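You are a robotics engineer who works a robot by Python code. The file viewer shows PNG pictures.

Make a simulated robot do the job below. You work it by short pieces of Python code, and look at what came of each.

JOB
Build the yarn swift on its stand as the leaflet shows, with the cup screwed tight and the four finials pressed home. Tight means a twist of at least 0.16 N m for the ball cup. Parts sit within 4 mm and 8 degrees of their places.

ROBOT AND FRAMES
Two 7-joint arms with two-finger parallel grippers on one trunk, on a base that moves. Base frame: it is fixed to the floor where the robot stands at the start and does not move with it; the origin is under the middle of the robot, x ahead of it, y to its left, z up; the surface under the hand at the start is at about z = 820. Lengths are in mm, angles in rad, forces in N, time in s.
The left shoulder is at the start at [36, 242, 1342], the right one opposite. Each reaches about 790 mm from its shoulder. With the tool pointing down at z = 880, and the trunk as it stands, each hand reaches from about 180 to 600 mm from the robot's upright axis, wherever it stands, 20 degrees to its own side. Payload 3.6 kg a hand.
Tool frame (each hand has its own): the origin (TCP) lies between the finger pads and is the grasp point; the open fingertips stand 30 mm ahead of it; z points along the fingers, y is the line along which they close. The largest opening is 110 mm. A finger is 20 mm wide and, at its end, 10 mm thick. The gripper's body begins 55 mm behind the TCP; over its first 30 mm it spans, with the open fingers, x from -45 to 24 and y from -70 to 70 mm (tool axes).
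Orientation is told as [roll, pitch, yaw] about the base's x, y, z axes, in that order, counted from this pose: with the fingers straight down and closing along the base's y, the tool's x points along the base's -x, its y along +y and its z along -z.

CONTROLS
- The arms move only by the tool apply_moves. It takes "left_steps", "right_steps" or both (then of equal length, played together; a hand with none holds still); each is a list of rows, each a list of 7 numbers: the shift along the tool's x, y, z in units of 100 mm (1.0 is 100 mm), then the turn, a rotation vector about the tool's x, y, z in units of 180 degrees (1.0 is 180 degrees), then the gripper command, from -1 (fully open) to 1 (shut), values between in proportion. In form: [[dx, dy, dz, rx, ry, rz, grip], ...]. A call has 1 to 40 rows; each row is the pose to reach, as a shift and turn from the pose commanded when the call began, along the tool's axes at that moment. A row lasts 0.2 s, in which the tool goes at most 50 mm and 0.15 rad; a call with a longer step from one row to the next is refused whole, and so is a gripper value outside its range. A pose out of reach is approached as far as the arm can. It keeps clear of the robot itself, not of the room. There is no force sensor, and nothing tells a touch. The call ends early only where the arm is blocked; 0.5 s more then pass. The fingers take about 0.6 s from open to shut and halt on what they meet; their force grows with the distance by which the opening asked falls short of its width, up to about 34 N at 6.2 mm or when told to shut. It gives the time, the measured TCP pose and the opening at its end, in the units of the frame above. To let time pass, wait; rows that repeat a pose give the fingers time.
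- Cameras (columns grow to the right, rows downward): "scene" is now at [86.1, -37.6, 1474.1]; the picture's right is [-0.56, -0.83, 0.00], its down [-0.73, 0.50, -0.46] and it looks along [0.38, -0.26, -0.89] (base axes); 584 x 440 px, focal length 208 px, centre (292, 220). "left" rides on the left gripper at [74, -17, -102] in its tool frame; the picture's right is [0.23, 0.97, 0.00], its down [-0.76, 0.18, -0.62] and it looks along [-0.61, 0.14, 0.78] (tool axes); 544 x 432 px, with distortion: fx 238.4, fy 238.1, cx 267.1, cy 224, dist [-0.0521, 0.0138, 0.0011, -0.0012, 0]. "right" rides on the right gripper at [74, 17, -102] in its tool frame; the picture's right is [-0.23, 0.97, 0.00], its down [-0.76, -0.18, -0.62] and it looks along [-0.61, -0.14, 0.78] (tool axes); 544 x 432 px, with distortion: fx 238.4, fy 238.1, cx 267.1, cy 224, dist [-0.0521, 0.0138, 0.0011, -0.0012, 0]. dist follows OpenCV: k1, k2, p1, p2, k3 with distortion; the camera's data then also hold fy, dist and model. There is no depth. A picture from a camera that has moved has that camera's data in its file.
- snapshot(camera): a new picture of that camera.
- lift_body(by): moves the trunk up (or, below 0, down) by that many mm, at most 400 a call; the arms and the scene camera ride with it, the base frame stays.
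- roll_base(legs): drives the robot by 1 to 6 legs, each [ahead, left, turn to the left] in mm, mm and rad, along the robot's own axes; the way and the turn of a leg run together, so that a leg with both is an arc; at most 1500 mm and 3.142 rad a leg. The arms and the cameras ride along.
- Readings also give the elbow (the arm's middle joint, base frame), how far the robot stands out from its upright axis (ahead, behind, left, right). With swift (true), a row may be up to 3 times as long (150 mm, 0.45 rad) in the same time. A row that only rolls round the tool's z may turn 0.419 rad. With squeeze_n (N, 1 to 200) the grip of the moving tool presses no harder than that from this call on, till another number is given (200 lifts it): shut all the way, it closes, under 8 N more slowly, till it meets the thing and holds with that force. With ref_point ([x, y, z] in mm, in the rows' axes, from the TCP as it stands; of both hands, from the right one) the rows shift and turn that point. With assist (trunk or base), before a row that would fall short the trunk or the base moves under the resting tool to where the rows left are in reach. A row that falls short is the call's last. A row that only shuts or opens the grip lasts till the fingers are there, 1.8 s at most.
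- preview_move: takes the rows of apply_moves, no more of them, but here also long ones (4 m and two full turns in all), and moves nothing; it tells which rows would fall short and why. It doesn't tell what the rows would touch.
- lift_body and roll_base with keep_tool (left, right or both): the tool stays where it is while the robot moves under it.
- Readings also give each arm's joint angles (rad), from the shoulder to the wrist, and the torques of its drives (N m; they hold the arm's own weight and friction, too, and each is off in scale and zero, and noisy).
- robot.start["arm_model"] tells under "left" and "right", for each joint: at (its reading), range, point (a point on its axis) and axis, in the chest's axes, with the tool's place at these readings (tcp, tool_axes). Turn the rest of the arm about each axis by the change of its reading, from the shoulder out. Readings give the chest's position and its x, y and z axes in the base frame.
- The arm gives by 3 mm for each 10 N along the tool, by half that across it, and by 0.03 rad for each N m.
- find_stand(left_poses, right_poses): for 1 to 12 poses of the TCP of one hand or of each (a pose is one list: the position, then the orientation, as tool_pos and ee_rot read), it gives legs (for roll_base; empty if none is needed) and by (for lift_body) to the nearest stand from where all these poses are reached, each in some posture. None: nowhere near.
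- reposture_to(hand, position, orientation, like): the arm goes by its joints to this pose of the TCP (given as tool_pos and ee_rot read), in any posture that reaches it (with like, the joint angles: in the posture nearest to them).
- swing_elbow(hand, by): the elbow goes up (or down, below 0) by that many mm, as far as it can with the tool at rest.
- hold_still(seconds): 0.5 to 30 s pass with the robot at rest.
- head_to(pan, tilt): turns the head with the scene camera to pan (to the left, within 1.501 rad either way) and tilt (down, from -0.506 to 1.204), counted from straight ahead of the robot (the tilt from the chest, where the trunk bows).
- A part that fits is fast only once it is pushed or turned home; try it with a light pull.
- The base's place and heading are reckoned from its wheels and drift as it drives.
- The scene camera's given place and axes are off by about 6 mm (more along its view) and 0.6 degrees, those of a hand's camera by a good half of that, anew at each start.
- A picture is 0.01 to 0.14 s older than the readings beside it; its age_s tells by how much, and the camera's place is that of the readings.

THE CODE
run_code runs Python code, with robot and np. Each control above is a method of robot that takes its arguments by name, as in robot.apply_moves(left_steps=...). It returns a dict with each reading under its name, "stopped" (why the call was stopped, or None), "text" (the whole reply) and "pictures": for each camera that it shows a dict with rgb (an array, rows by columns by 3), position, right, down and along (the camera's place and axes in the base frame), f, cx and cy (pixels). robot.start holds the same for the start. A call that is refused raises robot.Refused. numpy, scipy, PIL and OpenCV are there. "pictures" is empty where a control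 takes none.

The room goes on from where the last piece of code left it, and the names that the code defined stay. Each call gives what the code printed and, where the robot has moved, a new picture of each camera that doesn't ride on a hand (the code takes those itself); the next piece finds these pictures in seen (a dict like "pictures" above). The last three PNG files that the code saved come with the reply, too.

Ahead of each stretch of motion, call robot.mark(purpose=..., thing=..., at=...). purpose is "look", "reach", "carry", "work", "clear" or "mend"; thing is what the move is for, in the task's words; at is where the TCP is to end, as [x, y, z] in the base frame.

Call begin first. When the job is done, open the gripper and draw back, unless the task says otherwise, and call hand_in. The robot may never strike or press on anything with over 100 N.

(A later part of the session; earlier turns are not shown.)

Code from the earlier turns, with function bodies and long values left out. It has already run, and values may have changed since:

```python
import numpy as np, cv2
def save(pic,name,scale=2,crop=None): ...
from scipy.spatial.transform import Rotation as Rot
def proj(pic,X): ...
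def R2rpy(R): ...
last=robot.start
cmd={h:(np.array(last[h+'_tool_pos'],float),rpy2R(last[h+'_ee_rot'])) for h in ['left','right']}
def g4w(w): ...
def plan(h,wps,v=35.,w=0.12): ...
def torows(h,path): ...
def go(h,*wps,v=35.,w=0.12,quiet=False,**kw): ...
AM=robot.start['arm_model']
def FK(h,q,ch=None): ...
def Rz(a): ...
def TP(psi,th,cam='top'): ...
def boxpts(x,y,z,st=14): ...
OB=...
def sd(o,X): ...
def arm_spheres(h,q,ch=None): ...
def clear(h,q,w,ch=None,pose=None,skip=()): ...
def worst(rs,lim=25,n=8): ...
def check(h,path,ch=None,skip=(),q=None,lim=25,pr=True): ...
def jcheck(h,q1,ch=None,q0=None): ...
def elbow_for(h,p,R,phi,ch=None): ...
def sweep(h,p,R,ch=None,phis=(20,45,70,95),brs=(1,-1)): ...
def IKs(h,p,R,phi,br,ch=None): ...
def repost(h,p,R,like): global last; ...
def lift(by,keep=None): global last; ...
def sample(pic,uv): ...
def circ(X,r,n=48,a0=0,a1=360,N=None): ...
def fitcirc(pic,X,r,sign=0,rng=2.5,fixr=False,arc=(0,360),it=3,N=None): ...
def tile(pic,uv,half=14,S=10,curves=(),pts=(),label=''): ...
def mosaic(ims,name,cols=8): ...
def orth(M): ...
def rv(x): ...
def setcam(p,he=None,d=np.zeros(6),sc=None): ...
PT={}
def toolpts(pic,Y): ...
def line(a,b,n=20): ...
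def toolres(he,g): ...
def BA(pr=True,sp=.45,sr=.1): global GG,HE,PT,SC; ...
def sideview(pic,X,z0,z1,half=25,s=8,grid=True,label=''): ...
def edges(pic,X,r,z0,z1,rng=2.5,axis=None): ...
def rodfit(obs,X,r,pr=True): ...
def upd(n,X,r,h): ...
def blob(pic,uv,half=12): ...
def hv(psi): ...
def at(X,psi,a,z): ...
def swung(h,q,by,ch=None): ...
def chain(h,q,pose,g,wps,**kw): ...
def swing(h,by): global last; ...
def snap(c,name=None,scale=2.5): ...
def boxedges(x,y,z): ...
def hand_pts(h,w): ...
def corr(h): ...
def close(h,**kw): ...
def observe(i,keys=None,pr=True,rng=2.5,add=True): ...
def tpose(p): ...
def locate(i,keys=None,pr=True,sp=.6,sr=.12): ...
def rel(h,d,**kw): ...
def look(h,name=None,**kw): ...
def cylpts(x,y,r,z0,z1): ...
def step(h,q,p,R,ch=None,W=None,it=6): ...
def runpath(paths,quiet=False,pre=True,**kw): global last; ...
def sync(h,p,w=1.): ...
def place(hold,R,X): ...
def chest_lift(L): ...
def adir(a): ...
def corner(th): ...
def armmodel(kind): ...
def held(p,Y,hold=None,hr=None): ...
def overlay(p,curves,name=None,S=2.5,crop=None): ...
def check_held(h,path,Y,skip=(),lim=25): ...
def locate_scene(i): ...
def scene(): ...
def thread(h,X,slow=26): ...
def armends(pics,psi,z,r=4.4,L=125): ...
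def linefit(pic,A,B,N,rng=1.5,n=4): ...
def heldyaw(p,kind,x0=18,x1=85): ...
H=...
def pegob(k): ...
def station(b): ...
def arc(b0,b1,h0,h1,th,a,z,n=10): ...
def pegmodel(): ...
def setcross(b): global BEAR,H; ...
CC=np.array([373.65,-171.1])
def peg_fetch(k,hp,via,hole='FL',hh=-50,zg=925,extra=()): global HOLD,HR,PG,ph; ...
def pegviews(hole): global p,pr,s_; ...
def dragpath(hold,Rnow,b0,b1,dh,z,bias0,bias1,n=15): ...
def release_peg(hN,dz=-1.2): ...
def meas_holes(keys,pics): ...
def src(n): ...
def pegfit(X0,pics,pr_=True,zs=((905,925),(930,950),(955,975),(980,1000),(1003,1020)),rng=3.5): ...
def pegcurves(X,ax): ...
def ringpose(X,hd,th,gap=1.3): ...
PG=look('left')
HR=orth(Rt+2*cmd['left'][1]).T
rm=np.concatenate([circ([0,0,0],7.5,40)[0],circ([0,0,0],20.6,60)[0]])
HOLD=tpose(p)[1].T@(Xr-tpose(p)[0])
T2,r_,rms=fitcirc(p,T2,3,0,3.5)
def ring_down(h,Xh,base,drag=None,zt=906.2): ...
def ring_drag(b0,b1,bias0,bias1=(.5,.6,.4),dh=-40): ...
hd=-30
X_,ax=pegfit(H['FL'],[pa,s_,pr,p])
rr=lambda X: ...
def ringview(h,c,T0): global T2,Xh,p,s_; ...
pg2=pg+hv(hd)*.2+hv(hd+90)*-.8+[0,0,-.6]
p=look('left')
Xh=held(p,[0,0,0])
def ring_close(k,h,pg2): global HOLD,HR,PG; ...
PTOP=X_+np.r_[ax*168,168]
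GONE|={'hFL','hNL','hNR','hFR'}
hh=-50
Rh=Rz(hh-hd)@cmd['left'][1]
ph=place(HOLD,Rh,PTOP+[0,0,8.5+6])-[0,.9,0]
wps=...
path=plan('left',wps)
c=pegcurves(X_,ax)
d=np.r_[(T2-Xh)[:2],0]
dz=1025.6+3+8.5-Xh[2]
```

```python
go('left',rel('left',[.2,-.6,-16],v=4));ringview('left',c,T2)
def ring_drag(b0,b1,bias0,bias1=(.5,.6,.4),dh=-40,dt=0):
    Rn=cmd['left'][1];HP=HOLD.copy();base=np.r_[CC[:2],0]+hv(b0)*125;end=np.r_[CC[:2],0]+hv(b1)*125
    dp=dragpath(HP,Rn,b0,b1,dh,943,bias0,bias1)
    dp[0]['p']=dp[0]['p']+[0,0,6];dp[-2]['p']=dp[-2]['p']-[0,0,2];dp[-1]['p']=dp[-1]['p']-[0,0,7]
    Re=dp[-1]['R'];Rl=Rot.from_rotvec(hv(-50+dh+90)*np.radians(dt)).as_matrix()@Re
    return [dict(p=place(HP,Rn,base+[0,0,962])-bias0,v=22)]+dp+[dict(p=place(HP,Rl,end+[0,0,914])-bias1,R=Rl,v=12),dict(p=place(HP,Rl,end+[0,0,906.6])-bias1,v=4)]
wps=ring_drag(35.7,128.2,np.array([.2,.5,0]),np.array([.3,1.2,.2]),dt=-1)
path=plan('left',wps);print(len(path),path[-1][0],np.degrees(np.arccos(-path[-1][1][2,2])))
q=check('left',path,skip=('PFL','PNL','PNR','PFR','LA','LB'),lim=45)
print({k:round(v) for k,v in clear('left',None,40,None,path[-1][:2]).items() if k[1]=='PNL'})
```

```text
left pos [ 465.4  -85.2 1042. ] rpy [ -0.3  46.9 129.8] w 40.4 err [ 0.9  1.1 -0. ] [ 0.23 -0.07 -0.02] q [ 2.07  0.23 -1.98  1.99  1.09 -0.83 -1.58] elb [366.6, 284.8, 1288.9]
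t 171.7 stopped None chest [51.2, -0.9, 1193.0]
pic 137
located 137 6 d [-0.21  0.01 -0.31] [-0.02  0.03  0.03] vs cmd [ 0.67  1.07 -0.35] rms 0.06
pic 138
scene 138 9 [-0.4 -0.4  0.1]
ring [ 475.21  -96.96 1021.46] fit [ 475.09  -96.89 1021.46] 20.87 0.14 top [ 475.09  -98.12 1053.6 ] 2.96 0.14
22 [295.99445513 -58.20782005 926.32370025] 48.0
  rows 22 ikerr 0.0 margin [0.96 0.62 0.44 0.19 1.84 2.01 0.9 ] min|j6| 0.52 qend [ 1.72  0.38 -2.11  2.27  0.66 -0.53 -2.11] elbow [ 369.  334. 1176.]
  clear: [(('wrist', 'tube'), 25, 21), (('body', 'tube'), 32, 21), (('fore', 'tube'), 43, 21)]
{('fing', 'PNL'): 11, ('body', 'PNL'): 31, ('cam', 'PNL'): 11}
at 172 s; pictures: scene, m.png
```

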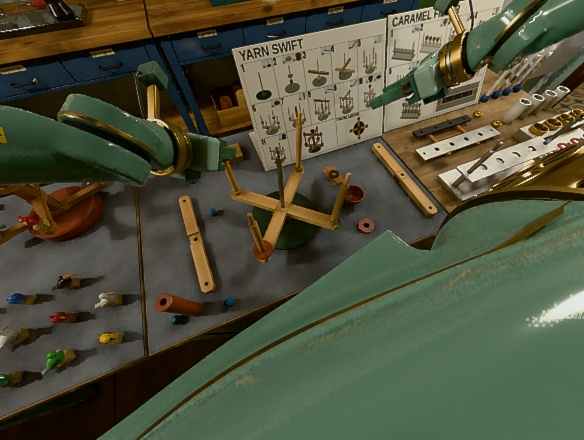

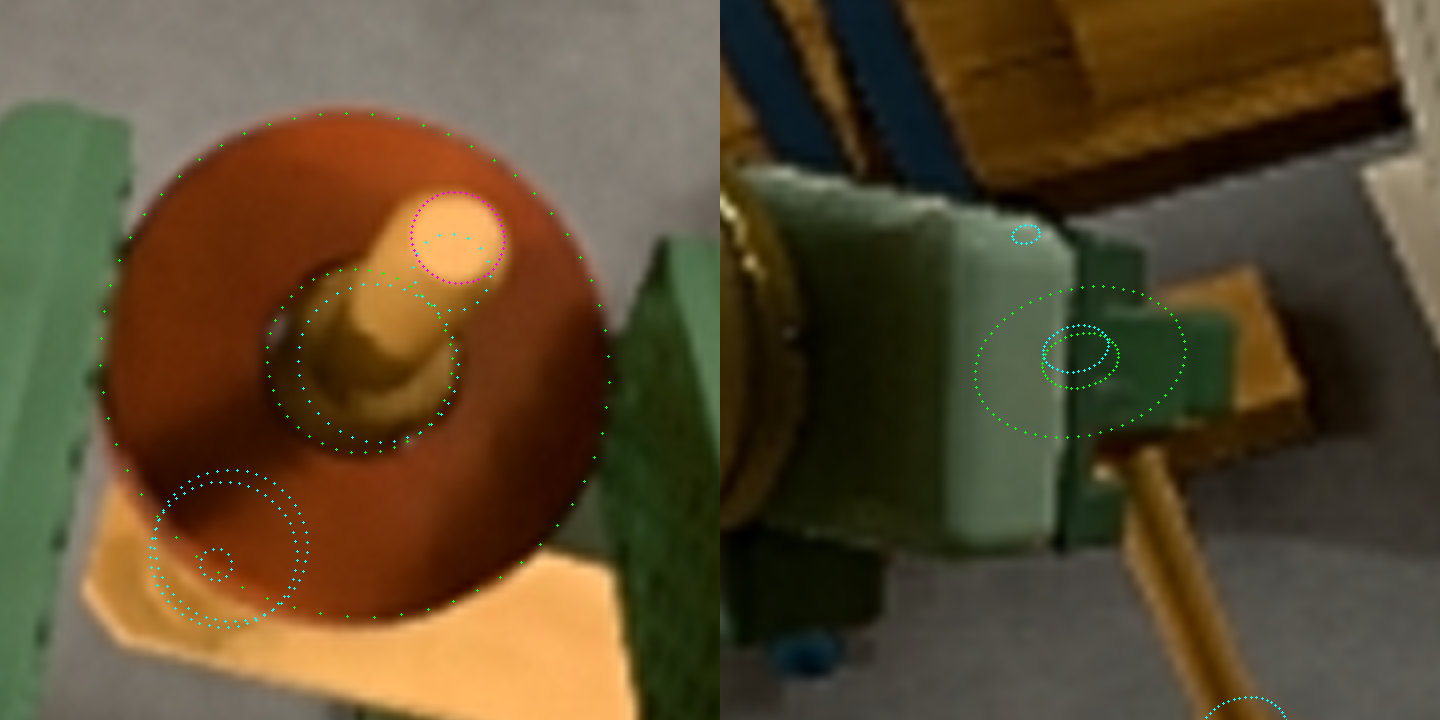

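```python
wps=ring_drag(35.7,127.7,np.array([.2,.5,0]),np.array([.3,1.2,.2]),dt=-1.5)
path=plan('left',wps)
robot.mark(purpose='work',thing='red ring and lower cross',at=list(map(float,path[-1][0])))
go('left',*wps)
p=look('left');s_=scene();pr=look('right');Xh=held(p,[0,0,0]);print(Xh,fitcirc(p,Xh,20.5,0))
mosaic([tile(p,proj(p,Xh),60,6,[held(p,rm)]),tile(s_,proj(s_,Xh),90,4,[held(p,rm)])],'m.png',2)
# next: ring 4
print('ring4 options')
for L in (-150,-200,-250,-290):
  ch=chest_lift(L)
  for hd in (-10,-20,-30):
    for th in (40,46,50):
        pg,Rg=ringpose(PT['ring4'],hd,th)
        q=np.array([1.58,-.21,-2.0,.83,.96,-.5,-1.88])
        for _ in range(4): q,e,a=step('left',q,pg,Rg,ch)
        if e>1: continue
        c_=clear('left',q,50,ch,(pg,Rg),('table','ring4'));k=sorted(c_,key=c_.get)[:3]
        print(L,hd,th,round(e,1),np.round(q,2),[(a,round(c_[a])) for a in k])
```

```text
left pos [296.6 -57.6 925.6] rpy [-0.1 48.5 90. ] w 40.7 err [-0.3 -0.2 -0.6] [ 0.03 -0.04 -0.  ] q [ 1.78  0.35 -2.17  2.27  0.52 -0.48 -1.95] elb [371.9, 326.6, 1193.9]
t 176.5 stopped None chest [52.4, -1.0, 1193.8]
pic 139
located 139 0 d [0. 0. 0.] [0. 0. 0.] vs cmd [-0.25 -0.24 -0.58] rms None
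pic 140
scene 140 8 [-0.2 -0.6  0.2]
pic 141
located 141 5 d [-0.98 -1.16  0.52] [-0.06 -0.01  0.03] vs cmd [ 0.82 -0.56 -0.58] rms 0.12
[296.66685318 -73.6237462  905.80773746] (array([297.08284172, -73.20959093, 905.80773746]), 21.077961594007057, 0.3329676673152401)
ring4 options
-200 -10 50 0.9 [ 1.46 -0.38 -1.86  0.22  1.18 -0.64 -2.09] [(('fing', 'rack'), 6), (('body', 'rack'), 9), (('body', 'fin2'), 24)]
-200 -20 50 0.0 [ 1.51 -0.22 -1.91  0.45  1.26 -0.54 -2.23] [(('fing', 'rack'), 5), (('body', 'rack'), 9), (('body', 'fin2'), 25)]
-200 -30 50 0.0 [ 1.52 -0.18 -1.94  0.44  1.64 -0.43 -2.74] [(('fing', 'rack'), 1), (('body', 'rack'), 9), (('body', 'fin2'), 25)]
-250 -10 40 0.0 [ 1.66 -0.35 -1.89  0.3   1.62 -0.91 -2.22] [(('fing', 'rack'), 13), (('body', 'rack'), 24), (('upper', 'tube'), 37)]
-250 -10 46 0.0 [ 1.66 -0.2  -1.83  0.64  1.24 -0.91 -1.88] [(('fing', 'rack'), 9), (('body', 'rack'), 15), (('body', 'fin2'), 30)]
-250 -10 50 0.0 [ 1.64 -0.15 -1.81  0.74  1.06 -0.91 -1.74] [(('fing', 'rack'), 6), (('body', 'rack'), 9), (('body', 'fin2'), 24)]
-250 -20 40 0.0 [ 1.71 -0.24 -1.97  0.47  1.76 -0.81 -2.4 ] [(('fing', 'rack'), 11), (('body', 'rack'), 24), (('body', 'fin2'), 42)]
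-250 -20 46 0.0 [ 1.7  -0.13 -1.91  0.71  1.37 -0.74 -2.11] [(('fing', 'rack'), 7), (('body', 'rack'), 15), (('body', 'fin2'), 32)]
-250 -20 50 0.0 [ 1.68 -0.08 -1.88  0.81  1.15 -0.72 -1.95] [(('fing', 'rack'), 5), (('body', 'rack'), 9), (('body', 'fin2'), 25)]
-250 -30 40 0.0 [ 1.7  -0.2  -1.92  0.47  1.9  -0.76 -2.74] [(('fing', 'rack'), 5), (('body', 'rack'), 24), (('body', 'fin2'), 41)]
-250 -30 46 0.0 [ 1.72 -0.09 -1.97  0.71  1.61 -0.6  -2.49] [(('fing', 'rack'), 2), (('body', 'rack'), 15), (('body', 'fin2'), 32)]
-250 -30 50 0.0 [ 1.72 -0.04 -1.96  0.81  1.38 -0.53 -2.3 ] [(('fing', 'rack'), 1), (('body', 'rack'), 9), (('body', 'fin2'), 25)]
-290 -10 40 0.0 [ 1.8  -0.2  -1.83  0.64  1.52 -1.04 -1.99] [(('fing', 'rack'), 13), (('body', 'rack'), 24), (('upper', 'tube'), 37)]
-290 -10 46 0.0 [ 1.77 -0.12 -1.78  0.82  1.26 -1.03 -1.79] [(('fing', 'rack'), 9), (('body', 'rack'), 15), (('body', 'fin2'), 30)]
-290 -10 50 0.0 [ 1.76 -0.08 -1.79  0.91  1.12 -1.02 -1.67] [(('fing', 'rack'), 6), (('body', 'rack'), 9), (('body', 'fin2'), 24)]
-290 -20 40 0.0 [ 1.84 -0.14 -1.92  0.71  1.67 -0.9  -2.22] [(('fing', 'rack'), 11), (('body', 'rack'), 24), (('body', 'fin2'), 42)]
-290 -20 46 0.0 [ 1.81 -0.06 -1.86  0.88  1.36 -0.85 -2.01] [(('fing', 'rack'), 7), (('body', 'rack'), 15), (('body', 'fin2'), 32)]
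-290 -20 50 0.0 [ 1.8  -0.02 -1.86  0.97  1.19 -0.82 -1.87] [(('fing', 'rack'), 5), (('body', 'rack'), 9), (('body', 'fin2'), 25)]
-290 -30 40 0.0 [ 1.85 -0.11 -1.96  0.71  1.86 -0.79 -2.55] [(('fing', 'rack'), 5), (('body', 'rack'), 24), (('body', 'fin2'), 41)]
-290 -30 46 0.0 [ 1.84 -0.02 -1.93  0.89  1.55 -0.68 -2.34] [(('fing', 'rack'), 2), (('body', 'rack'), 15), (('body', 'fin2'), 32)]
-290 -30 50 0.0 [ 1.83  0.02 -1.94  0.97  1.35 -0.62 -2.19] [(('fing', 'rack'), 1), (('body', 'rack'), 9), (('body', 'fin2'), 25)]
at 177 s; pictures: scene, m.png
```

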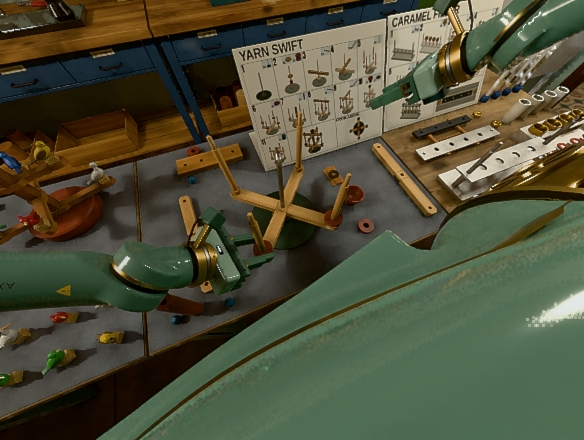

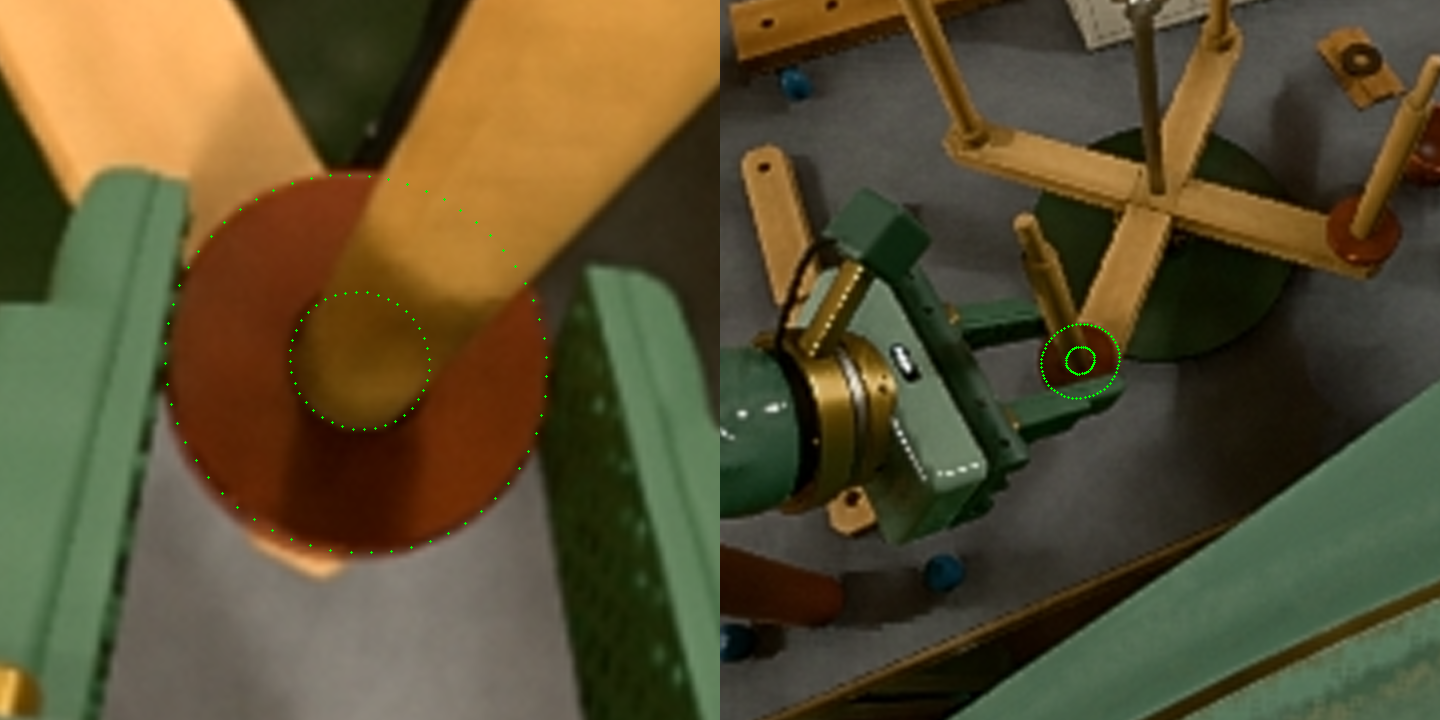

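```python
for n in ['chest_lift','IKs','sweep','repost','sols','jcheck','swing']: src(n)
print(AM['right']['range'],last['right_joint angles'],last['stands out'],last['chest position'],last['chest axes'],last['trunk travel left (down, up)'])
for L in (-250,-150,0,50): print(L,chest_lift(L))
```

```text
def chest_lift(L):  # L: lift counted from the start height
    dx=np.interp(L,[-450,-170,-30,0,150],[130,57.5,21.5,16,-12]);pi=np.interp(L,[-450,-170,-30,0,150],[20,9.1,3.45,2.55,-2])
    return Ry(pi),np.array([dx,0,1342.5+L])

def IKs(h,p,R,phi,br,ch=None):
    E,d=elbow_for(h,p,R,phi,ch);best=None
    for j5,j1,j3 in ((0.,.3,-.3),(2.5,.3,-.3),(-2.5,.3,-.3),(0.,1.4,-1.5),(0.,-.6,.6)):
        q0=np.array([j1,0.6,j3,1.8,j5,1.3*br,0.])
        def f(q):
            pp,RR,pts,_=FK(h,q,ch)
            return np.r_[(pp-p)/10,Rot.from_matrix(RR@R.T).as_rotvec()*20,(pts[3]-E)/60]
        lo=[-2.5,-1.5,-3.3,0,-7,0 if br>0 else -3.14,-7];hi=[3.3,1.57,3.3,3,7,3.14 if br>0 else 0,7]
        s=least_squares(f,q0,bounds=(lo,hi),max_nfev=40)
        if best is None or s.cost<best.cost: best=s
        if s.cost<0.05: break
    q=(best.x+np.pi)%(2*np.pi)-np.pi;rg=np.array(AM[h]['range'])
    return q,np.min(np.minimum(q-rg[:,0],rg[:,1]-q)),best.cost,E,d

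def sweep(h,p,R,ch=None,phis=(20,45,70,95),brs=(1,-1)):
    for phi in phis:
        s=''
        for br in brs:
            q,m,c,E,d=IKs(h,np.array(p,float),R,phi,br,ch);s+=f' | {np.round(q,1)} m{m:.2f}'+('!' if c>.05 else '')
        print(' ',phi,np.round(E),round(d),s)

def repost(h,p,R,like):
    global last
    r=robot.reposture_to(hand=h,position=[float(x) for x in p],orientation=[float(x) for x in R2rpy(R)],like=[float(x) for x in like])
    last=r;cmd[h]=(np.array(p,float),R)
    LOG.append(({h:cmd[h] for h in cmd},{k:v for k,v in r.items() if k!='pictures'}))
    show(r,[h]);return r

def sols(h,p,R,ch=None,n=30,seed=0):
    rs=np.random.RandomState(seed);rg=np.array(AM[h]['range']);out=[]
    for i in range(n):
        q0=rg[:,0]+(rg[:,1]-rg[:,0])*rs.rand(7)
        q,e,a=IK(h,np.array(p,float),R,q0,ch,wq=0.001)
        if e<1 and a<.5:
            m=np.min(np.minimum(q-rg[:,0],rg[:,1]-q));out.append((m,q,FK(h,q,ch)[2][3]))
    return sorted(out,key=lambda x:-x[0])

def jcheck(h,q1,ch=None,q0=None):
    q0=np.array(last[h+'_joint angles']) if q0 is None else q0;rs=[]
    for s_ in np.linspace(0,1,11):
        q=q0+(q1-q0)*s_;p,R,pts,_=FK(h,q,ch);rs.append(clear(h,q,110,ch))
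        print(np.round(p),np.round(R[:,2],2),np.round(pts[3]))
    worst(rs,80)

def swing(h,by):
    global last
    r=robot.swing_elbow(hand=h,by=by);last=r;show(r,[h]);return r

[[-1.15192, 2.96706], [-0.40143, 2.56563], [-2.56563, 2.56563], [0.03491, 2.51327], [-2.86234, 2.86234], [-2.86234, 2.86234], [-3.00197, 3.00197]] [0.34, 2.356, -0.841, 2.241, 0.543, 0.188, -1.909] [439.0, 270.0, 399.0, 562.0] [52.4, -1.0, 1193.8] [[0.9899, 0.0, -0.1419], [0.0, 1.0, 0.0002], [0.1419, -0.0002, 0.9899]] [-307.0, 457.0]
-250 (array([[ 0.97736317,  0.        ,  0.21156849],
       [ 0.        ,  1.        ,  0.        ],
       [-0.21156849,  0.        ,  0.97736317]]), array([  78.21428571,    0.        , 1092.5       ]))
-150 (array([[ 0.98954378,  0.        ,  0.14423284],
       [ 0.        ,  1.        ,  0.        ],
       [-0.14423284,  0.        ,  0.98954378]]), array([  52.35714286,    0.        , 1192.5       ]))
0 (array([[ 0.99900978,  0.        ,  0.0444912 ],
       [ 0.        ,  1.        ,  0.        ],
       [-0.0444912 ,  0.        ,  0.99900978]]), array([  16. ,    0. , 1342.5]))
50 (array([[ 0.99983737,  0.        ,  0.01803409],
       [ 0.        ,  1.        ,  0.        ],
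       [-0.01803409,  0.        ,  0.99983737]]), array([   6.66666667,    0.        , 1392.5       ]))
at 177 s; pictures: none, as the robot has not moved
```

```python
FRp=np.r_[CC[:2],0]+hv(-52)*125
for L in (0,):
    ch=chest_lift(L)
    for name,X0,z,hds in (('ring3',PT['ring3'],None,(20,45,70)),('FRtop',FRp,1088,(20,45)),('FRlow',FRp,926,(20,45))):
        for hd in hds:
            pg,Rg=ringpose(X0,hd,48)
            if z: pg[2]=z
            print(L,name,hd,np.round(pg));sweep('right',pg,Rg,ch,phis=(30,60,90))
```

```text
0 ring3 20 [ 217. -344.  849.]
  30 [-101. -187. 1065.] 399  | [-0.5 -0.2  0.8  1.9 -2.5  1.3 -1.8] m0.16 | [-0.5 -0.2  0.8  1.9  1.4 -1.3  2.1] m0.16
  60 [-156. -285. 1098.] 399  | [-0.7  0.1  0.4  1.9 -2.2  0.8 -1.5] m0.45 | [-0.7  0.1  0.4  1.9  1.4 -0.8  2.1] m0.45
  90 [-153. -393. 1142.] 399  | [-0.8  0.5  0.1  1.9 -2.   0.4 -1. ] m0.33 | [-0.8  0.5  0.1  1.9  1.3 -0.4  2.3] m0.33
0 ring3 45 [ 220. -349.  849.]
  30 [ -76. -249. 1049.] 429  | [-0.4 -0.   0.8  1.8 -2.6  1.7 -2.2] m0.29 | [-0.4 -0.   0.8  1.8  1.7 -1.7  2. ] m0.36
  60 [-122. -339. 1089.] 429  | [-0.6  0.3  0.4  1.8 -2.1  1.2 -1.9] m0.55 | [-0.6  0.3  0.4  1.8  1.7 -1.2  1.9] m0.55
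  90 [-114. -433. 1145.] 429  | [-0.7  0.6  0.1  1.8 -1.6  0.7 -1.7] m0.43 | [-0.7  0.6  0.1  1.8  1.9 -0.7  1.8] m0.43
0 ring3 70 [ 226. -353.  849.]
  30 [ -39. -306. 1044.] 462  | [-0.3  0.1  0.7  1.6 -2.8  2.1 -2.6] m0.11 | [-0.3  0.1  0.7  1.6  1.8 -2.1  2. ] m0.55
  60 [ -72. -390. 1088.] 462  | [-0.5  0.5  0.3  1.6 -2.2  1.6 -2.3] m0.70 | [-0.5  0.5  0.3  1.6  1.9 -1.6  1.8] m0.70
  90 [ -56. -469. 1147.] 462  | [-0.5  0.8 -0.   1.6 -1.6  1.1 -2.1] m0.62 | [-0.5  0.8 -0.   1.6  2.1 -1.1  1.6] m0.62
0 FRtop 20 [ 436. -275. 1088.]
  30 [  64. -385. 1065.] 307  | [ 0.   0.5  0.1  2.3 -3.   1.6 -0.5] m-0.15 | [ 0.   0.5  0.1  2.3  1.1 -1.6 -2.7] m0.25
  60 [  73. -487. 1151.] 307  | [ 0.1  0.9 -0.2  2.3 -2.8  1.3  0. ] m0.04 | [ 0.1  0.9 -0.2  2.3  1.  -1.3 -2.4] m0.25
  90 [ 114. -536. 1269.] 307  | [ 0.7  1.3 -1.1  2.3 -2.8  0.9  0.7] m0.02 | [ 0.7  1.3 -1.1  2.3  0.8 -0.9 -2. ] m0.25
0 FRtop 45 [ 440. -281. 1088.]
  30 [  87. -398. 1075.] 358  | [ 0.1  0.5  0.2  2.1 -2.6  1.7 -1.1] m0.25 | [ 0.1  0.5  0.2  2.1  1.6 -1.7 -3.1] m-0.14
  60 [  79. -492. 1158.] 358  | [ 0.1  0.9 -0.1  2.1 -2.2  1.2 -0.7] m0.45 | [ 0.1  0.9 -0.1  2.1  1.6 -1.2  3.1] m-0.13
  90 [ 104. -539. 1271.] 358  | [ 0.6  1.3 -0.9  2.1 -1.9  0.7 -0.3] m0.45 | [ 0.6  1.3 -0.9  2.1  1.5 -0.7  3.1] m-0.14
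0 FRlow 20 [ 436. -275.  926.]
  30 [  15. -352. 1050.] 402  | [-0.1  0.4 -0.   1.9 -2.8  1.  -0.5] m0.02 | [-0.1  0.4 -0.   1.9  0.8 -1.   3.1] m-0.13
  60 [  48. -448. 1107.] 402  | [-0.   0.8 -0.4  1.9 -2.9  0.7  0.1] m-0.03 | [-0.   0.8 -0.4  1.9  0.6 -0.7 -2.7] m0.33
  90 [ 116. -500. 1185.] 402  | [ 0.4  1.1 -1.1  1.9  3.1  0.6  0.9] m-0.20 | [ 0.4  1.1 -1.1  1.9  0.2 -0.6 -1.9] m0.64
0 FRlow 45 [ 440. -281.  926.]
  30 [  51. -361. 1053.] 442  | [-0.   0.4  0.1  1.7 -2.5  1.3 -1.3] m0.39 | [-0.   0.4  0.1  1.7  1.4 -1.3  2.6] m0.44
  60 [  64. -450. 1109.] 442  | [ 0.   0.8 -0.3  1.7 -2.1  0.9 -1. ] m0.74 | [ 0.   0.8 -0.3  1.7  1.5 -0.9  2.6] m0.37
  90 [ 114. -502. 1187.] 442  | [ 0.4  1.1 -1.   1.7 -1.8  0.4 -0.7] m0.82 | [ 0.4  1.1 -1.   1.7  1.5 -0.4  2.7] m0.31
at 177 s; pictures: none, as the robot has not moved
```

```python
ch=chest_lift(30)
for name,pg,Rg in (('Bpick',at([292.7,-540.7],-12.1,42+10,852),TP(-12.1,38)),('Bplace',at(CC,37,52,1085),TP(37,38)),
                   ('washer',np.array([413,-379,855.]),TP(-11,0)),('washer',np.array([413,-379,855.]),TP(79,0)),('cup',np.array([312,-357,870.]),TP(30,0)),('cuptop',np.array([373,-171,1090.]),TP(30,0))):
    print(name,np.round(pg));sweep('right',pg,Rg,ch,phis=(30,60,90,110))
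```

```text
Bpick [ 242. -530.  852.]
  30 [ -54. -291. 1074.] 465  | [-0.3  0.1  0.8  1.6 -2.6  1.1 -1.1] m0.22 | [-0.3  0.1  0.8  1.6  1.1 -1.1  2.6] m0.40
  60 [-100. -368. 1117.] 465  | [-0.5  0.4  0.5  1.6 -2.5  0.7 -0.6] m0.41 | [-0.5  0.4  0.5  1.6  1.1 -0.7  2.9] m0.13
  90 [ -98. -449. 1175.] 465  | [-0.7  0.7  0.2  1.6 -2.5  0.4  0. ] m0.32 | [-0.7  0.7  0.2  1.6  0.8 -0.4 -2.9] m0.10
  110 [ -69. -493. 1214.] 465  | [-0.7  0.9 -0.1  1.6 -3.1  0.3  0.9] m-0.24 | [-0.7  0.9 -0.1  1.6  0.2 -0.3 -2.1] m0.47
Bplace [ 332. -202. 1085.]
  30 [  10. -376. 1090.] 252  | [-0.1  0.5 -0.1  2.5 -3.1  1.8 -0.7] m-0.23 | [-0.1  0.5 -0.1  2.5  1.2 -1.8 -2.7] m0.04
  60 [  49. -483. 1174.] 252  | [-0.   0.9 -0.4  2.5 -2.9  1.4 -0.1] m-0.01 | [-0.   0.9 -0.4  2.5  1.1 -1.4 -2.5] m0.04
  90 [ 118. -530. 1288.] 252  | [ 0.8  1.3 -1.3  2.5 -2.9  1.1  0.5] m0.01 | [ 0.8  1.3 -1.3  2.5  0.9 -1.1 -2.1] m0.04
  110 [ 170. -522. 1366.] 252  | [ 1.7  1.2 -2.3  2.5 -3.   0.9  0.9] m-0.13 | [ 1.7  1.2 -2.3  2.5  0.6 -0.9 -1.8] m0.04
washer [ 413. -379.  855.]
  30 [ 129. -357. 1099.] 522  | [ 0.3  0.4 -0.1  1.2  3.   1.8 -0.4] m-0.13 | [ 0.3  0.4 -0.1  1.2  1.  -1.8 -2.4] m0.57
  60 [ 143. -421. 1141.] 522  | [ 0.4  0.7 -0.6  1.2 -2.8  1.6 -0. ] m0.04 | [ 0.4  0.7 -0.6  1.2  1.2 -1.6 -2.3] m0.74
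  90 [ 181. -455. 1200.] 522  | [ 0.7  0.8 -1.2  1.2 -2.4  1.2  0.3] m0.50 | [ 0.7  0.8 -1.2  1.2  1.5 -1.2 -2.2] m0.82
  110 [ 214. -458. 1240.] 522  | [ 1.   0.9 -1.8  1.2 -2.1  1.   0.4] m0.81 | [ 1.   0.9 -1.8  1.2  1.6 -1.  -2.2] m0.81
washer [ 413. -379.  855.]
  30 [ 129. -357. 1099.] 522  | [ 0.3  0.4 -0.1  1.2  3.   1.8 -2. ] m-0.13 | [ 0.3  0.4 -0.1  1.2  1.  -1.8  2.3] m0.72
  60 [ 143. -421. 1141.] 522  | [ 0.4  0.7 -0.6  1.2 -2.8  1.6 -1.6] m0.04 | [ 0.4  0.7 -0.6  1.2  1.2 -1.6  2.4] m0.56
  90 [ 181. -455. 1200.] 522  | [ 0.7  0.8 -1.2  1.2 -2.4  1.2 -1.3] m0.50 | [ 0.7  0.8 -1.2  1.2  1.5 -1.2  2.5] m0.47
  110 [ 214. -458. 1240.] 522  | [ 1.   0.9 -1.8  1.2 -2.1  1.  -1.1] m0.81 | [ 1.   0.9 -1.8  1.2  1.6 -1.   2.5] m0.46
cup [ 312. -357.  870.]
  30 [  23. -351. 1079.] 436  | [-0.1  0.4  0.   1.7  2.9  2.  -1.1] m0.00 | [-0.1  0.4  0.   1.7  1.  -2.  -3. ] m-0.01
  60 [  45. -442. 1132.] 436  | [-0.   0.7 -0.4  1.7 -3.   1.7 -0.7] m-0.13 | [-0.   0.7 -0.4  1.7  1.2 -1.7 -2.8] m0.22
  90 [ 103. -496. 1204.] 436  | [ 0.4  1.  -1.   1.7 -2.6  1.3 -0.2] m0.25 | [ 0.4  1.  -1.   1.7  1.3 -1.3 -2.6] m0.38
  110 [ 155. -503. 1254.] 436  | [ 0.9  1.1 -1.7  1.7 -2.4  1.   0.1] m0.45 | [ 0.9  1.1 -1.7  1.7  1.3 -1.  -2.5] m0.48
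cuptop [ 373. -171. 1090.]
  30 [ 193. -331. 1120.] 362  | [ 0.6  0.5 -0.7  2.1  2.4  3.1 -1.1] m-0.28! | [ 0.6  0.5 -0.7  2.1  2.4 -3.1 -1.1] m-0.28!
  60 [ 232. -412. 1205.] 362  | [ 0.8  0.7 -1.   2.  -3.   2.4 -0.3] m-0.12 | [ 0.8  0.7 -1.   2.   2.  -2.4 -1.6] m0.45
  90 [ 269. -438. 1321.] 362  | [ 1.4  0.8 -1.6  2.  -2.3  1.7  0.2] m0.46 | [ 1.4  0.8 -1.6  2.   1.9 -1.7 -1.8] m0.47
  110 [ 286. -419. 1401.] 362  | [ 1.8  0.7 -2.1  2.  -2.   1.4  0.4] m0.46 | [ 1.8  0.7 -2.1  2.   1.9 -1.4 -1.9] m0.47
at 177 s; pictures: none, as the robot has not moved
```

```python
TH=47;hd=-14
pg,Rg=ringpose(PT['ring4'],hd,TH)
pb=cmd['left'][0]-hv(-90)*40+[4,0,40]
w1=[dict(w=53,n=3),dict(p=pb,v=20)]
w2=[dict(p=[380,25,995],R=TP(-72,48)),dict(p=[500,20,1005],R=TP(-42,47)),dict(p=[620,-20,1005],R=TP(-24,47))]
path=plan('left',w1+w2);q=check('left',path,lim=35,skip=('table',))
print(robot.preview_move(left_steps=torows('left',path))['text'][:200])
ch=chest_lift(-250);ps=(path[-1][0]-[0,0,100],path[-1][1])
for _ in range(5): q,e,a=step('left',q,*ps,ch)
w3=[dict(p=pg-hv(hd)*12+[0,0,38],R=Rg),dict(p=pg+[0,0,12],v=14)]
chain('left',q,ps,g4w(53),w3,ch=ch,lim=60,skip=('table',))
qr=np.array(last['right_joint angles']);c_=clear('right',qr,46,ch);print(FK('right',qr,ch)[0],[(a,round(c_[a])) for a in sorted(c_,key=c_.get)[:4]])
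print(robot.find_stand(left_poses=[list(map(float,np.r_[pg,R2rpy(Rg)]))])['text'])
```

```text
rows 18 ikerr 0.0 margin [0.96 0.63 0.37 0.12 1.72 1.93 0.89] min|j6| 0.41 qend [ 1.87  0.23 -1.97  1.54  1.14 -0.93 -1.58] elbow [ 380.  285. 1230.]
  clear: [(('fing', 'PNL'), 0, 0), (('cam', 'PNL'), 12, 0), (('fing', 'LA'), 13, 0), (('wrist', 'tube'), 23, 2), (('body', 'tube'), 30, 0), (('body', 'PNL'), 32, 0)]
every row is in reach
  rows 7 ikerr 0.0 margin [1.04 0.26 0.62 0.7  1.56 1.87 1.09] min|j6| 0.85 qend [ 1.71 -0.14 -1.87  0.74  1.27 -0.85 -1.91] elbow [ 401.  170. 1057.]
  clear: [(('fing', 'ring4'), 6, 6), (('fing', 'rack'), 17, 6), (('body', 'rack'), 25, 6), (('body', 'fin2'), 38, 6), (('fing', 'fin2'), 40, 0), (('wrist', 'fin2'), 55, 6), (('wrist', 'rack'), 56, 6)]
[ 401.25201473 -460.07076561  934.83603418] [(('fing', 'rest'), 74), (('fing', 'leaflet'), 83), (('fing', 'table'), 85), (('fing', 'B2'), 92)]
legs: [[75.0, -75.0, 0.0], [0.0, 0.0, -0.262]]
by: 0.0
at 178 s; pictures: scene
```

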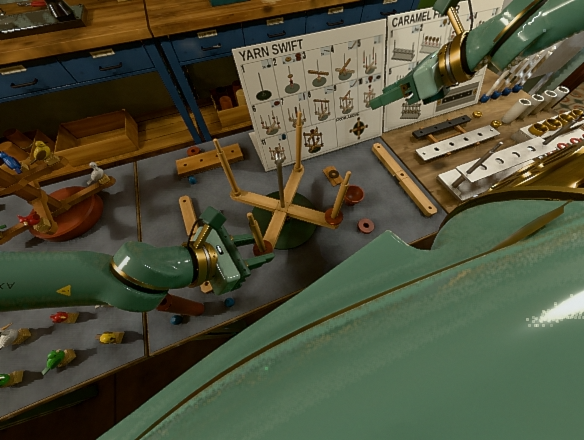

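```python
robot.mark(purpose='clear',thing='red ring',at=list(map(float,pb)))
go('left',*w1)
pa=look('left');s0=scene();pr=look('right')
robot.mark(purpose='reach',thing='red ring',at=list(map(float,pg)))
go('left',*w2)
pm2=look('left');s1=scene()
lift(-100)
p=look('left');s_=scene()
X_,ax=pegfit(H['FL'],[pa,s0,pr,pm2,s1])
XN,axN=pegfit(H['NL'],[pa,s0,s1],zs=((915,930),(930,950),(955,975),(980,1000),(1003,1020)))
XF,axF=pegfit(H['FR'],[pa,s0,pr,pm2,s1])
print(fitcirc(p,PT['ring4'],7.6,1),PT['ring4'])
path=plan('left',w3+[dict(p=pg)]);check('left',path,lim=60,skip=('table',));print(robot.preview_move(left_steps=torows('left',path))['text'][:300])
mosaic([tile(pa,proj(pa,XN+[0,0,20]),45,6,[rr(XN)]),tile(s1,proj(s1,XN+[0,0,20]),22.5,12,[rr(XN)]),tile(p,(272,216),216,1.25,[])],'m.png',3)
```

```text
left pos [301.1 -16.9 965.8] rpy [-0.1 48.5 90. ] w 53.2 err [ 0.2  0.5 -0.4] [ 0.03 -0.04  0.05] q [ 1.97  0.48 -2.24  2.39  0.55 -0.38 -1.98] elb [352.8, 368.0, 1249.1]
t 179.9 stopped None chest [52.1, -0.7, 1193.8]
pic 142
located 142 0 d [0. 0. 0.] [0. 0. 0.] vs cmd [ 0.25  0.46 -0.38] rms None
pic 143
scene 143 8 [-0.4 -0.5  0.2]
pic 144
located 144 5 d [-0.97 -1.3   0.36] [-0.06 -0.08 -0.05] vs cmd [ 0.53 -0.4  -0.44] rms 0.18
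left pos [ 619.3  -18.6 1005.5] rpy [  0.2  46.7 156.2] w 53.2 err [-0.7  1.4  0.5] [-0.02  0.34  0.02] q [ 1.99  0.17 -2.14  1.53  1.15 -0.79 -1.5 ] elb [376.6, 270.5, 1260.6]
t 182.8 stopped None chest [51.4, -0.6, 1195.7]
pic 145
located 145 1 d [ 0.26 -0.37  0.21] [-0.05 -0.05 -0.03] vs cmd [-0.44  1.03  0.71] rms 0.05
pic 146
scene 146 10 [-0.2 -0.7 -0.2]
left pos [619.9 -19.4 906.5] rpy [ -0.3  47.  155.6] w 53.2 err [0. 0. 0.] [0. 0. 0.] q [ 1.96  0.28 -1.91  1.7   1.1  -1.08 -1.46] elb [412.6, 301.1, 1120.4]
right pos [ 384.8 -459.7  960.2] rpy [   0.1   44.9 -164.7] w 46.1 err [0. 0. 0.] [0. 0. 0.] q [ 0.69  2.36 -1.02  2.32 -0.12  0.19 -1.35] elb [34.2, -480.1, 1280.1]
t 184.6 stopped None chest [86.8, -1.0, 1093.4]
[[0.97, 0.0, -0.2432], [0.0001, 1.0, 0.0002], [0.2432, -0.0002, 0.97]] [660.0, 270.0, 366.0, 562.0] [-207.0, 557.0]
pic 147
located 147 1 d [ 0.08  0.19 -0.01] [ 0.01 -0.    0.02] vs cmd [ 0.08  0.19 -0.01] rms 0.02
pic 148
scene 148 9 [ 0.8 -0.  -0.1]
peg [472.02 -96.84 885.6 ] lean deg [ 2.62 -0.16] r 123.26 b 37.05 hw [6.7 7.2 5.4 6.  7.4 7.4 7.4 7.1 7.2 8.3 5.9 7.7 6.5 5.4 6.2 7.3 7.3 7.1]
peg [298.38 -72.04 885.6 ] lean deg [-0.22 -0.06] r 124.42 b 127.23 hw [6.7 6.9 6.9 6.9 6.9 7.1 7.4 7.3 7.3 7.4 7.2 7.4 6.4 7.2 7.1]
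peg [ 452.58 -263.16  885.6 ] lean deg [-0.23 -0.8 ] r 121.26 b -49.39 hw [6.3 6.9 5.4 6.  6.3 6.5 7.  7.2 7.1 7.1 6.9 6.5 5.8 7.8 5.9 5.5 7.2]
(array([753.56489288, -61.80558407, 828.32787788]), 7.663054995879123, 0.22701413035340204) [753.5414582  -61.82504166 828.32787788]
  rows 8 ikerr 0.0 margin [1.04 0.29 0.66 0.77 1.61 1.82 1.16] min|j6| 0.88 qend [ 1.71 -0.11 -1.85  0.8   1.19 -0.88 -1.84] elbow [ 410.  178. 1050.]
  clear: [(('fing', 'ring4'), 5, 7), (('fing', 'rack'), 8, 7), (('body', 'rack'), 13, 7), (('body', 'fin2'), 29, 7), (('fing', 'fin2'), 41, 0), (('wrist', 'fin2'), 44, 7), (('wrist', 'rack'), 44, 7), (('fore', 'birdtree'), 59, 0)]
every row is in reach
at 185 s; pictures: scene, m.png
```

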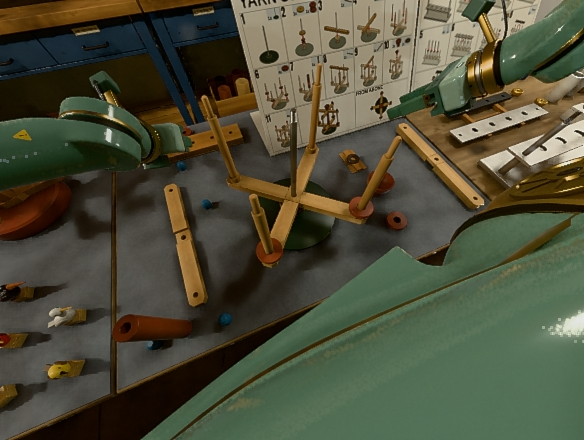

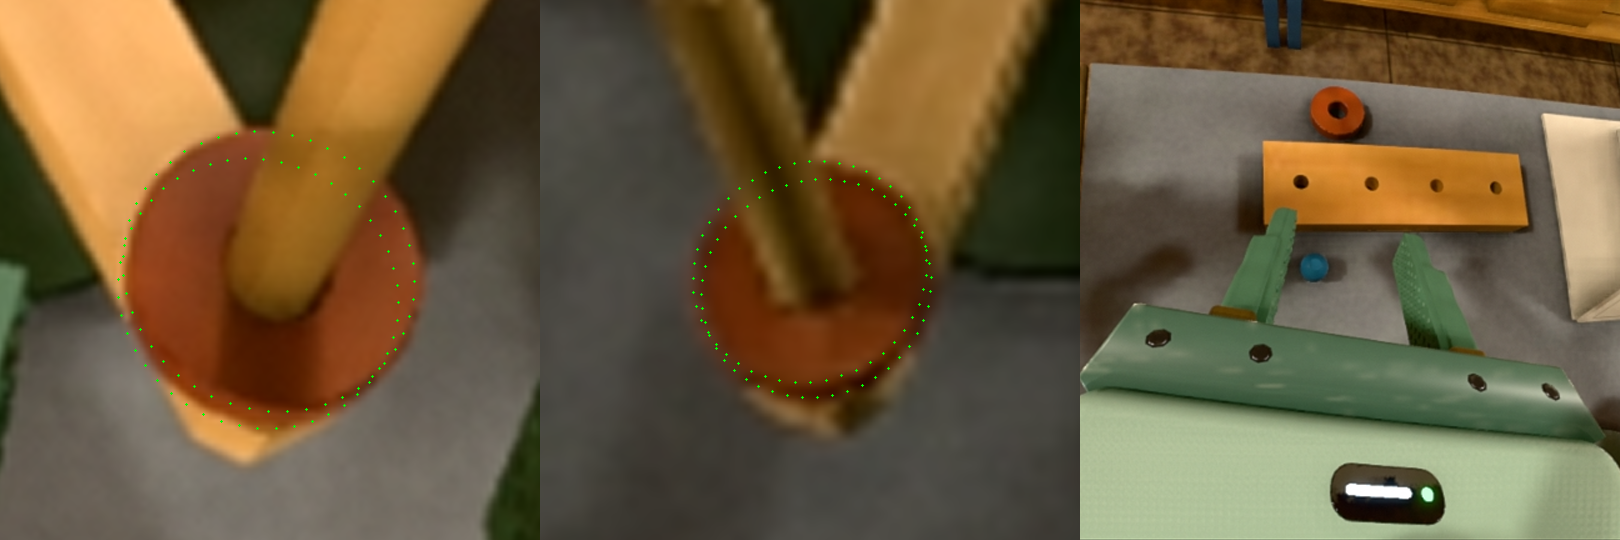

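```python
def up(b): return pegcurves(np.r_[CC[:2],885.6]+hv(b)*125,np.zeros(2))
ts=[]
for b in (36.6,-52.3):
    Xb=np.r_[CC[:2],970]+hv(b)*125
    for q_,hf in ((s1,45),(s_,60),(pa,100),(pr,100)):
        ts.append(tile(q_,proj(q_,Xb),hf,240/hf,[up(b)]))
mosaic(ts,'m.png',4)
```

```text
at 185 s; pictures: m.png
```

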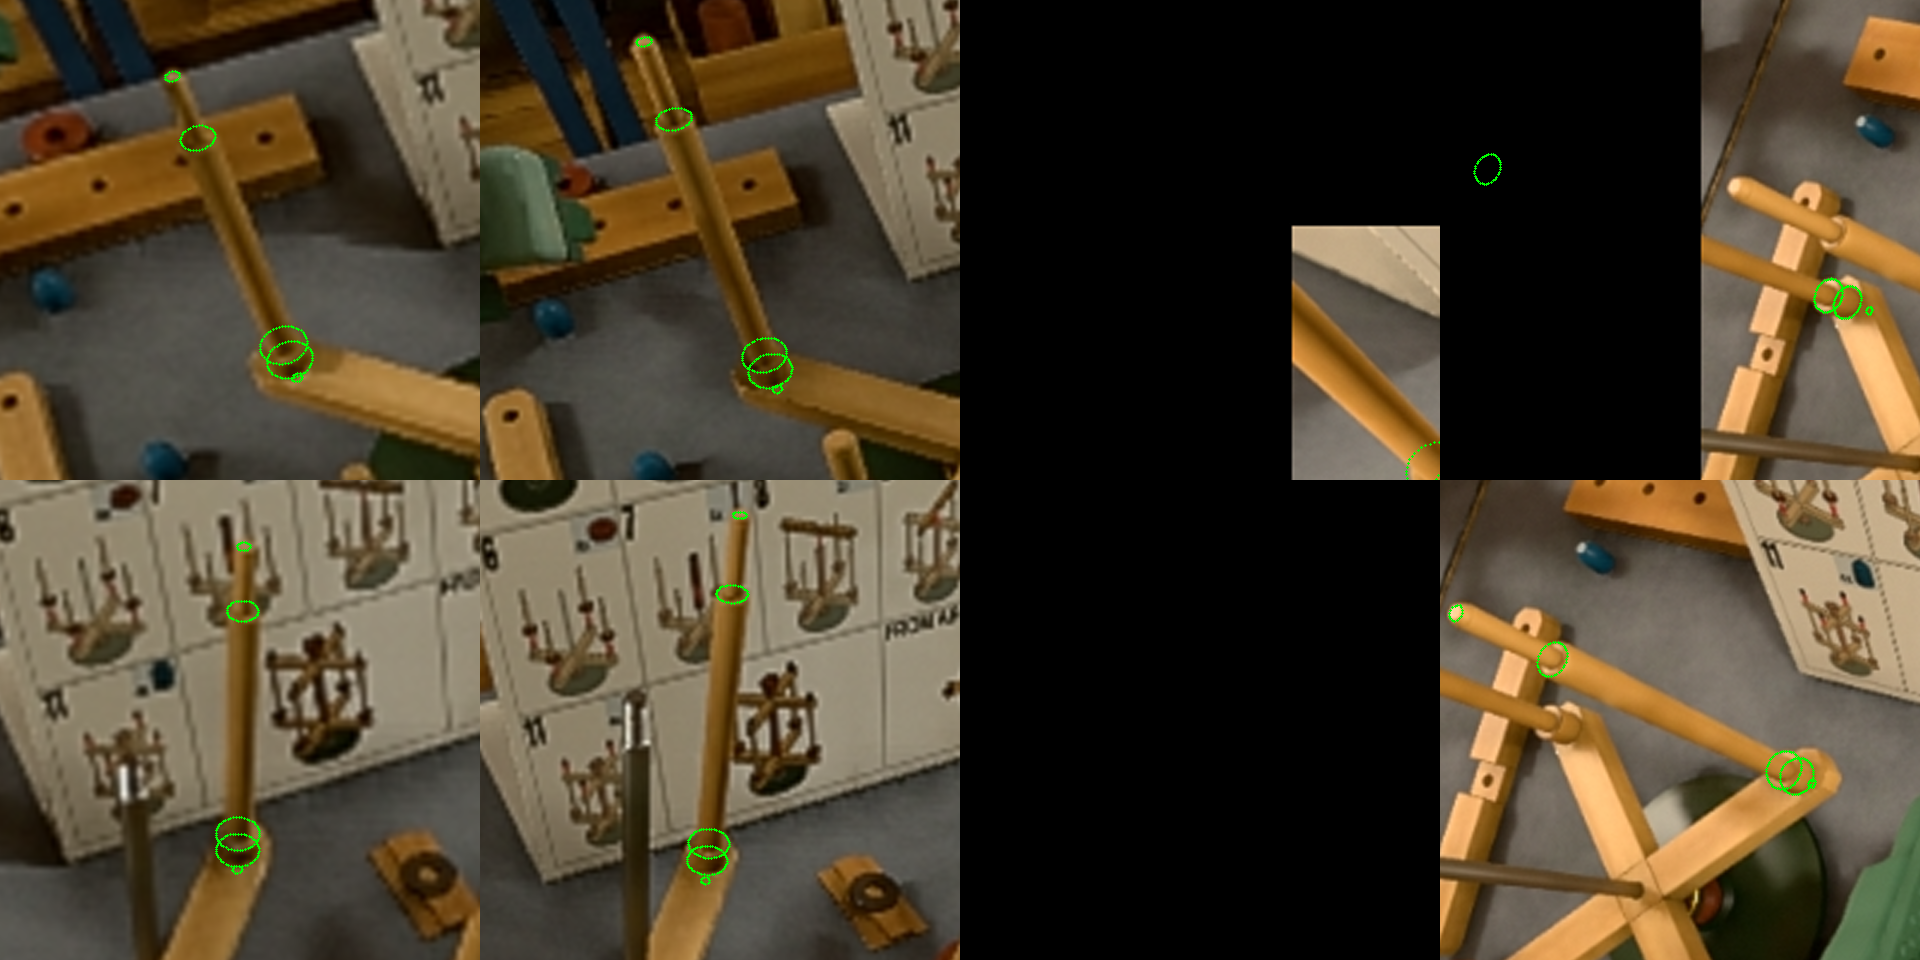

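```python
cmd['left']=(np.array([620,-20,906.]),TP(-24,47));cmd['right']=(np.array([385.,-460,960]),TP(15,45))
src('sync');src('torows')
```

```text
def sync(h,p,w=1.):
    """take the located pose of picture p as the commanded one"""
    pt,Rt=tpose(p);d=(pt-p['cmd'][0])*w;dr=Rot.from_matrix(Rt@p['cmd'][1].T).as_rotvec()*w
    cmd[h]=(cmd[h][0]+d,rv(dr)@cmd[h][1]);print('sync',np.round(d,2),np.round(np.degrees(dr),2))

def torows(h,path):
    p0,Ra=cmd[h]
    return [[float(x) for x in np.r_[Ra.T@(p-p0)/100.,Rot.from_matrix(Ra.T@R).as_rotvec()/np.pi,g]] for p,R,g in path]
at 185 s; pictures: none, as the robot has not moved
```

```python
go('left',*w3)
p=look('left');pt,Rt=tpose(p);print(pt-cmd['left'][0])
Xr,r_,rms=fitcirc(p,PT['ring4'],7.6,1);print(Xr,r_,rms,fitcirc(p,PT['ring4'],20.7,0))
print('ring in hand frame (along,left)',np.round([(Xr-pt)@hv(hd),(Xr-pt)@hv(hd+90)],2),corner(TH),'z',pt[2]-pg[2],np.degrees(np.arccos(-Rt[2,2])))
save(p,'l.png',2)
```

```text
left pos [737.8 -56.2 860.1] rpy [ -0.3  47.  165.6] w 53.2 err [-1.1  2.  -0.8] [ 0.23 -0.04 -0.16] q [ 1.76 -0.1  -1.88  0.85  1.22 -0.89 -1.82] elb [413.6, 183.4, 1060.4]
t 186.3 stopped None chest [88.3, 0.2, 1093.2]
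pic 149
located 149 1 d [ 0.66 -1.05  0.32] [-0.02 -0.02 -0.01] vs cmd [-0.41  0.92 -0.45] rms 0.07
[-0.41263633  0.91935914 -0.45125832]
[753.5257471  -61.75534718 828.32787788] 7.539164372877593 0.2720892595751563 (array([753.80407795, -61.43511515, 828.32787788]), 20.780198594018415, 0.24639546768169612)
ring in hand frame (along,left) [15.71 -0.73] (15.12062744795013, 27.773487818066656) z 11.548741677058501 47.00699874857512
at 186 s; pictures: scene, l.png
```

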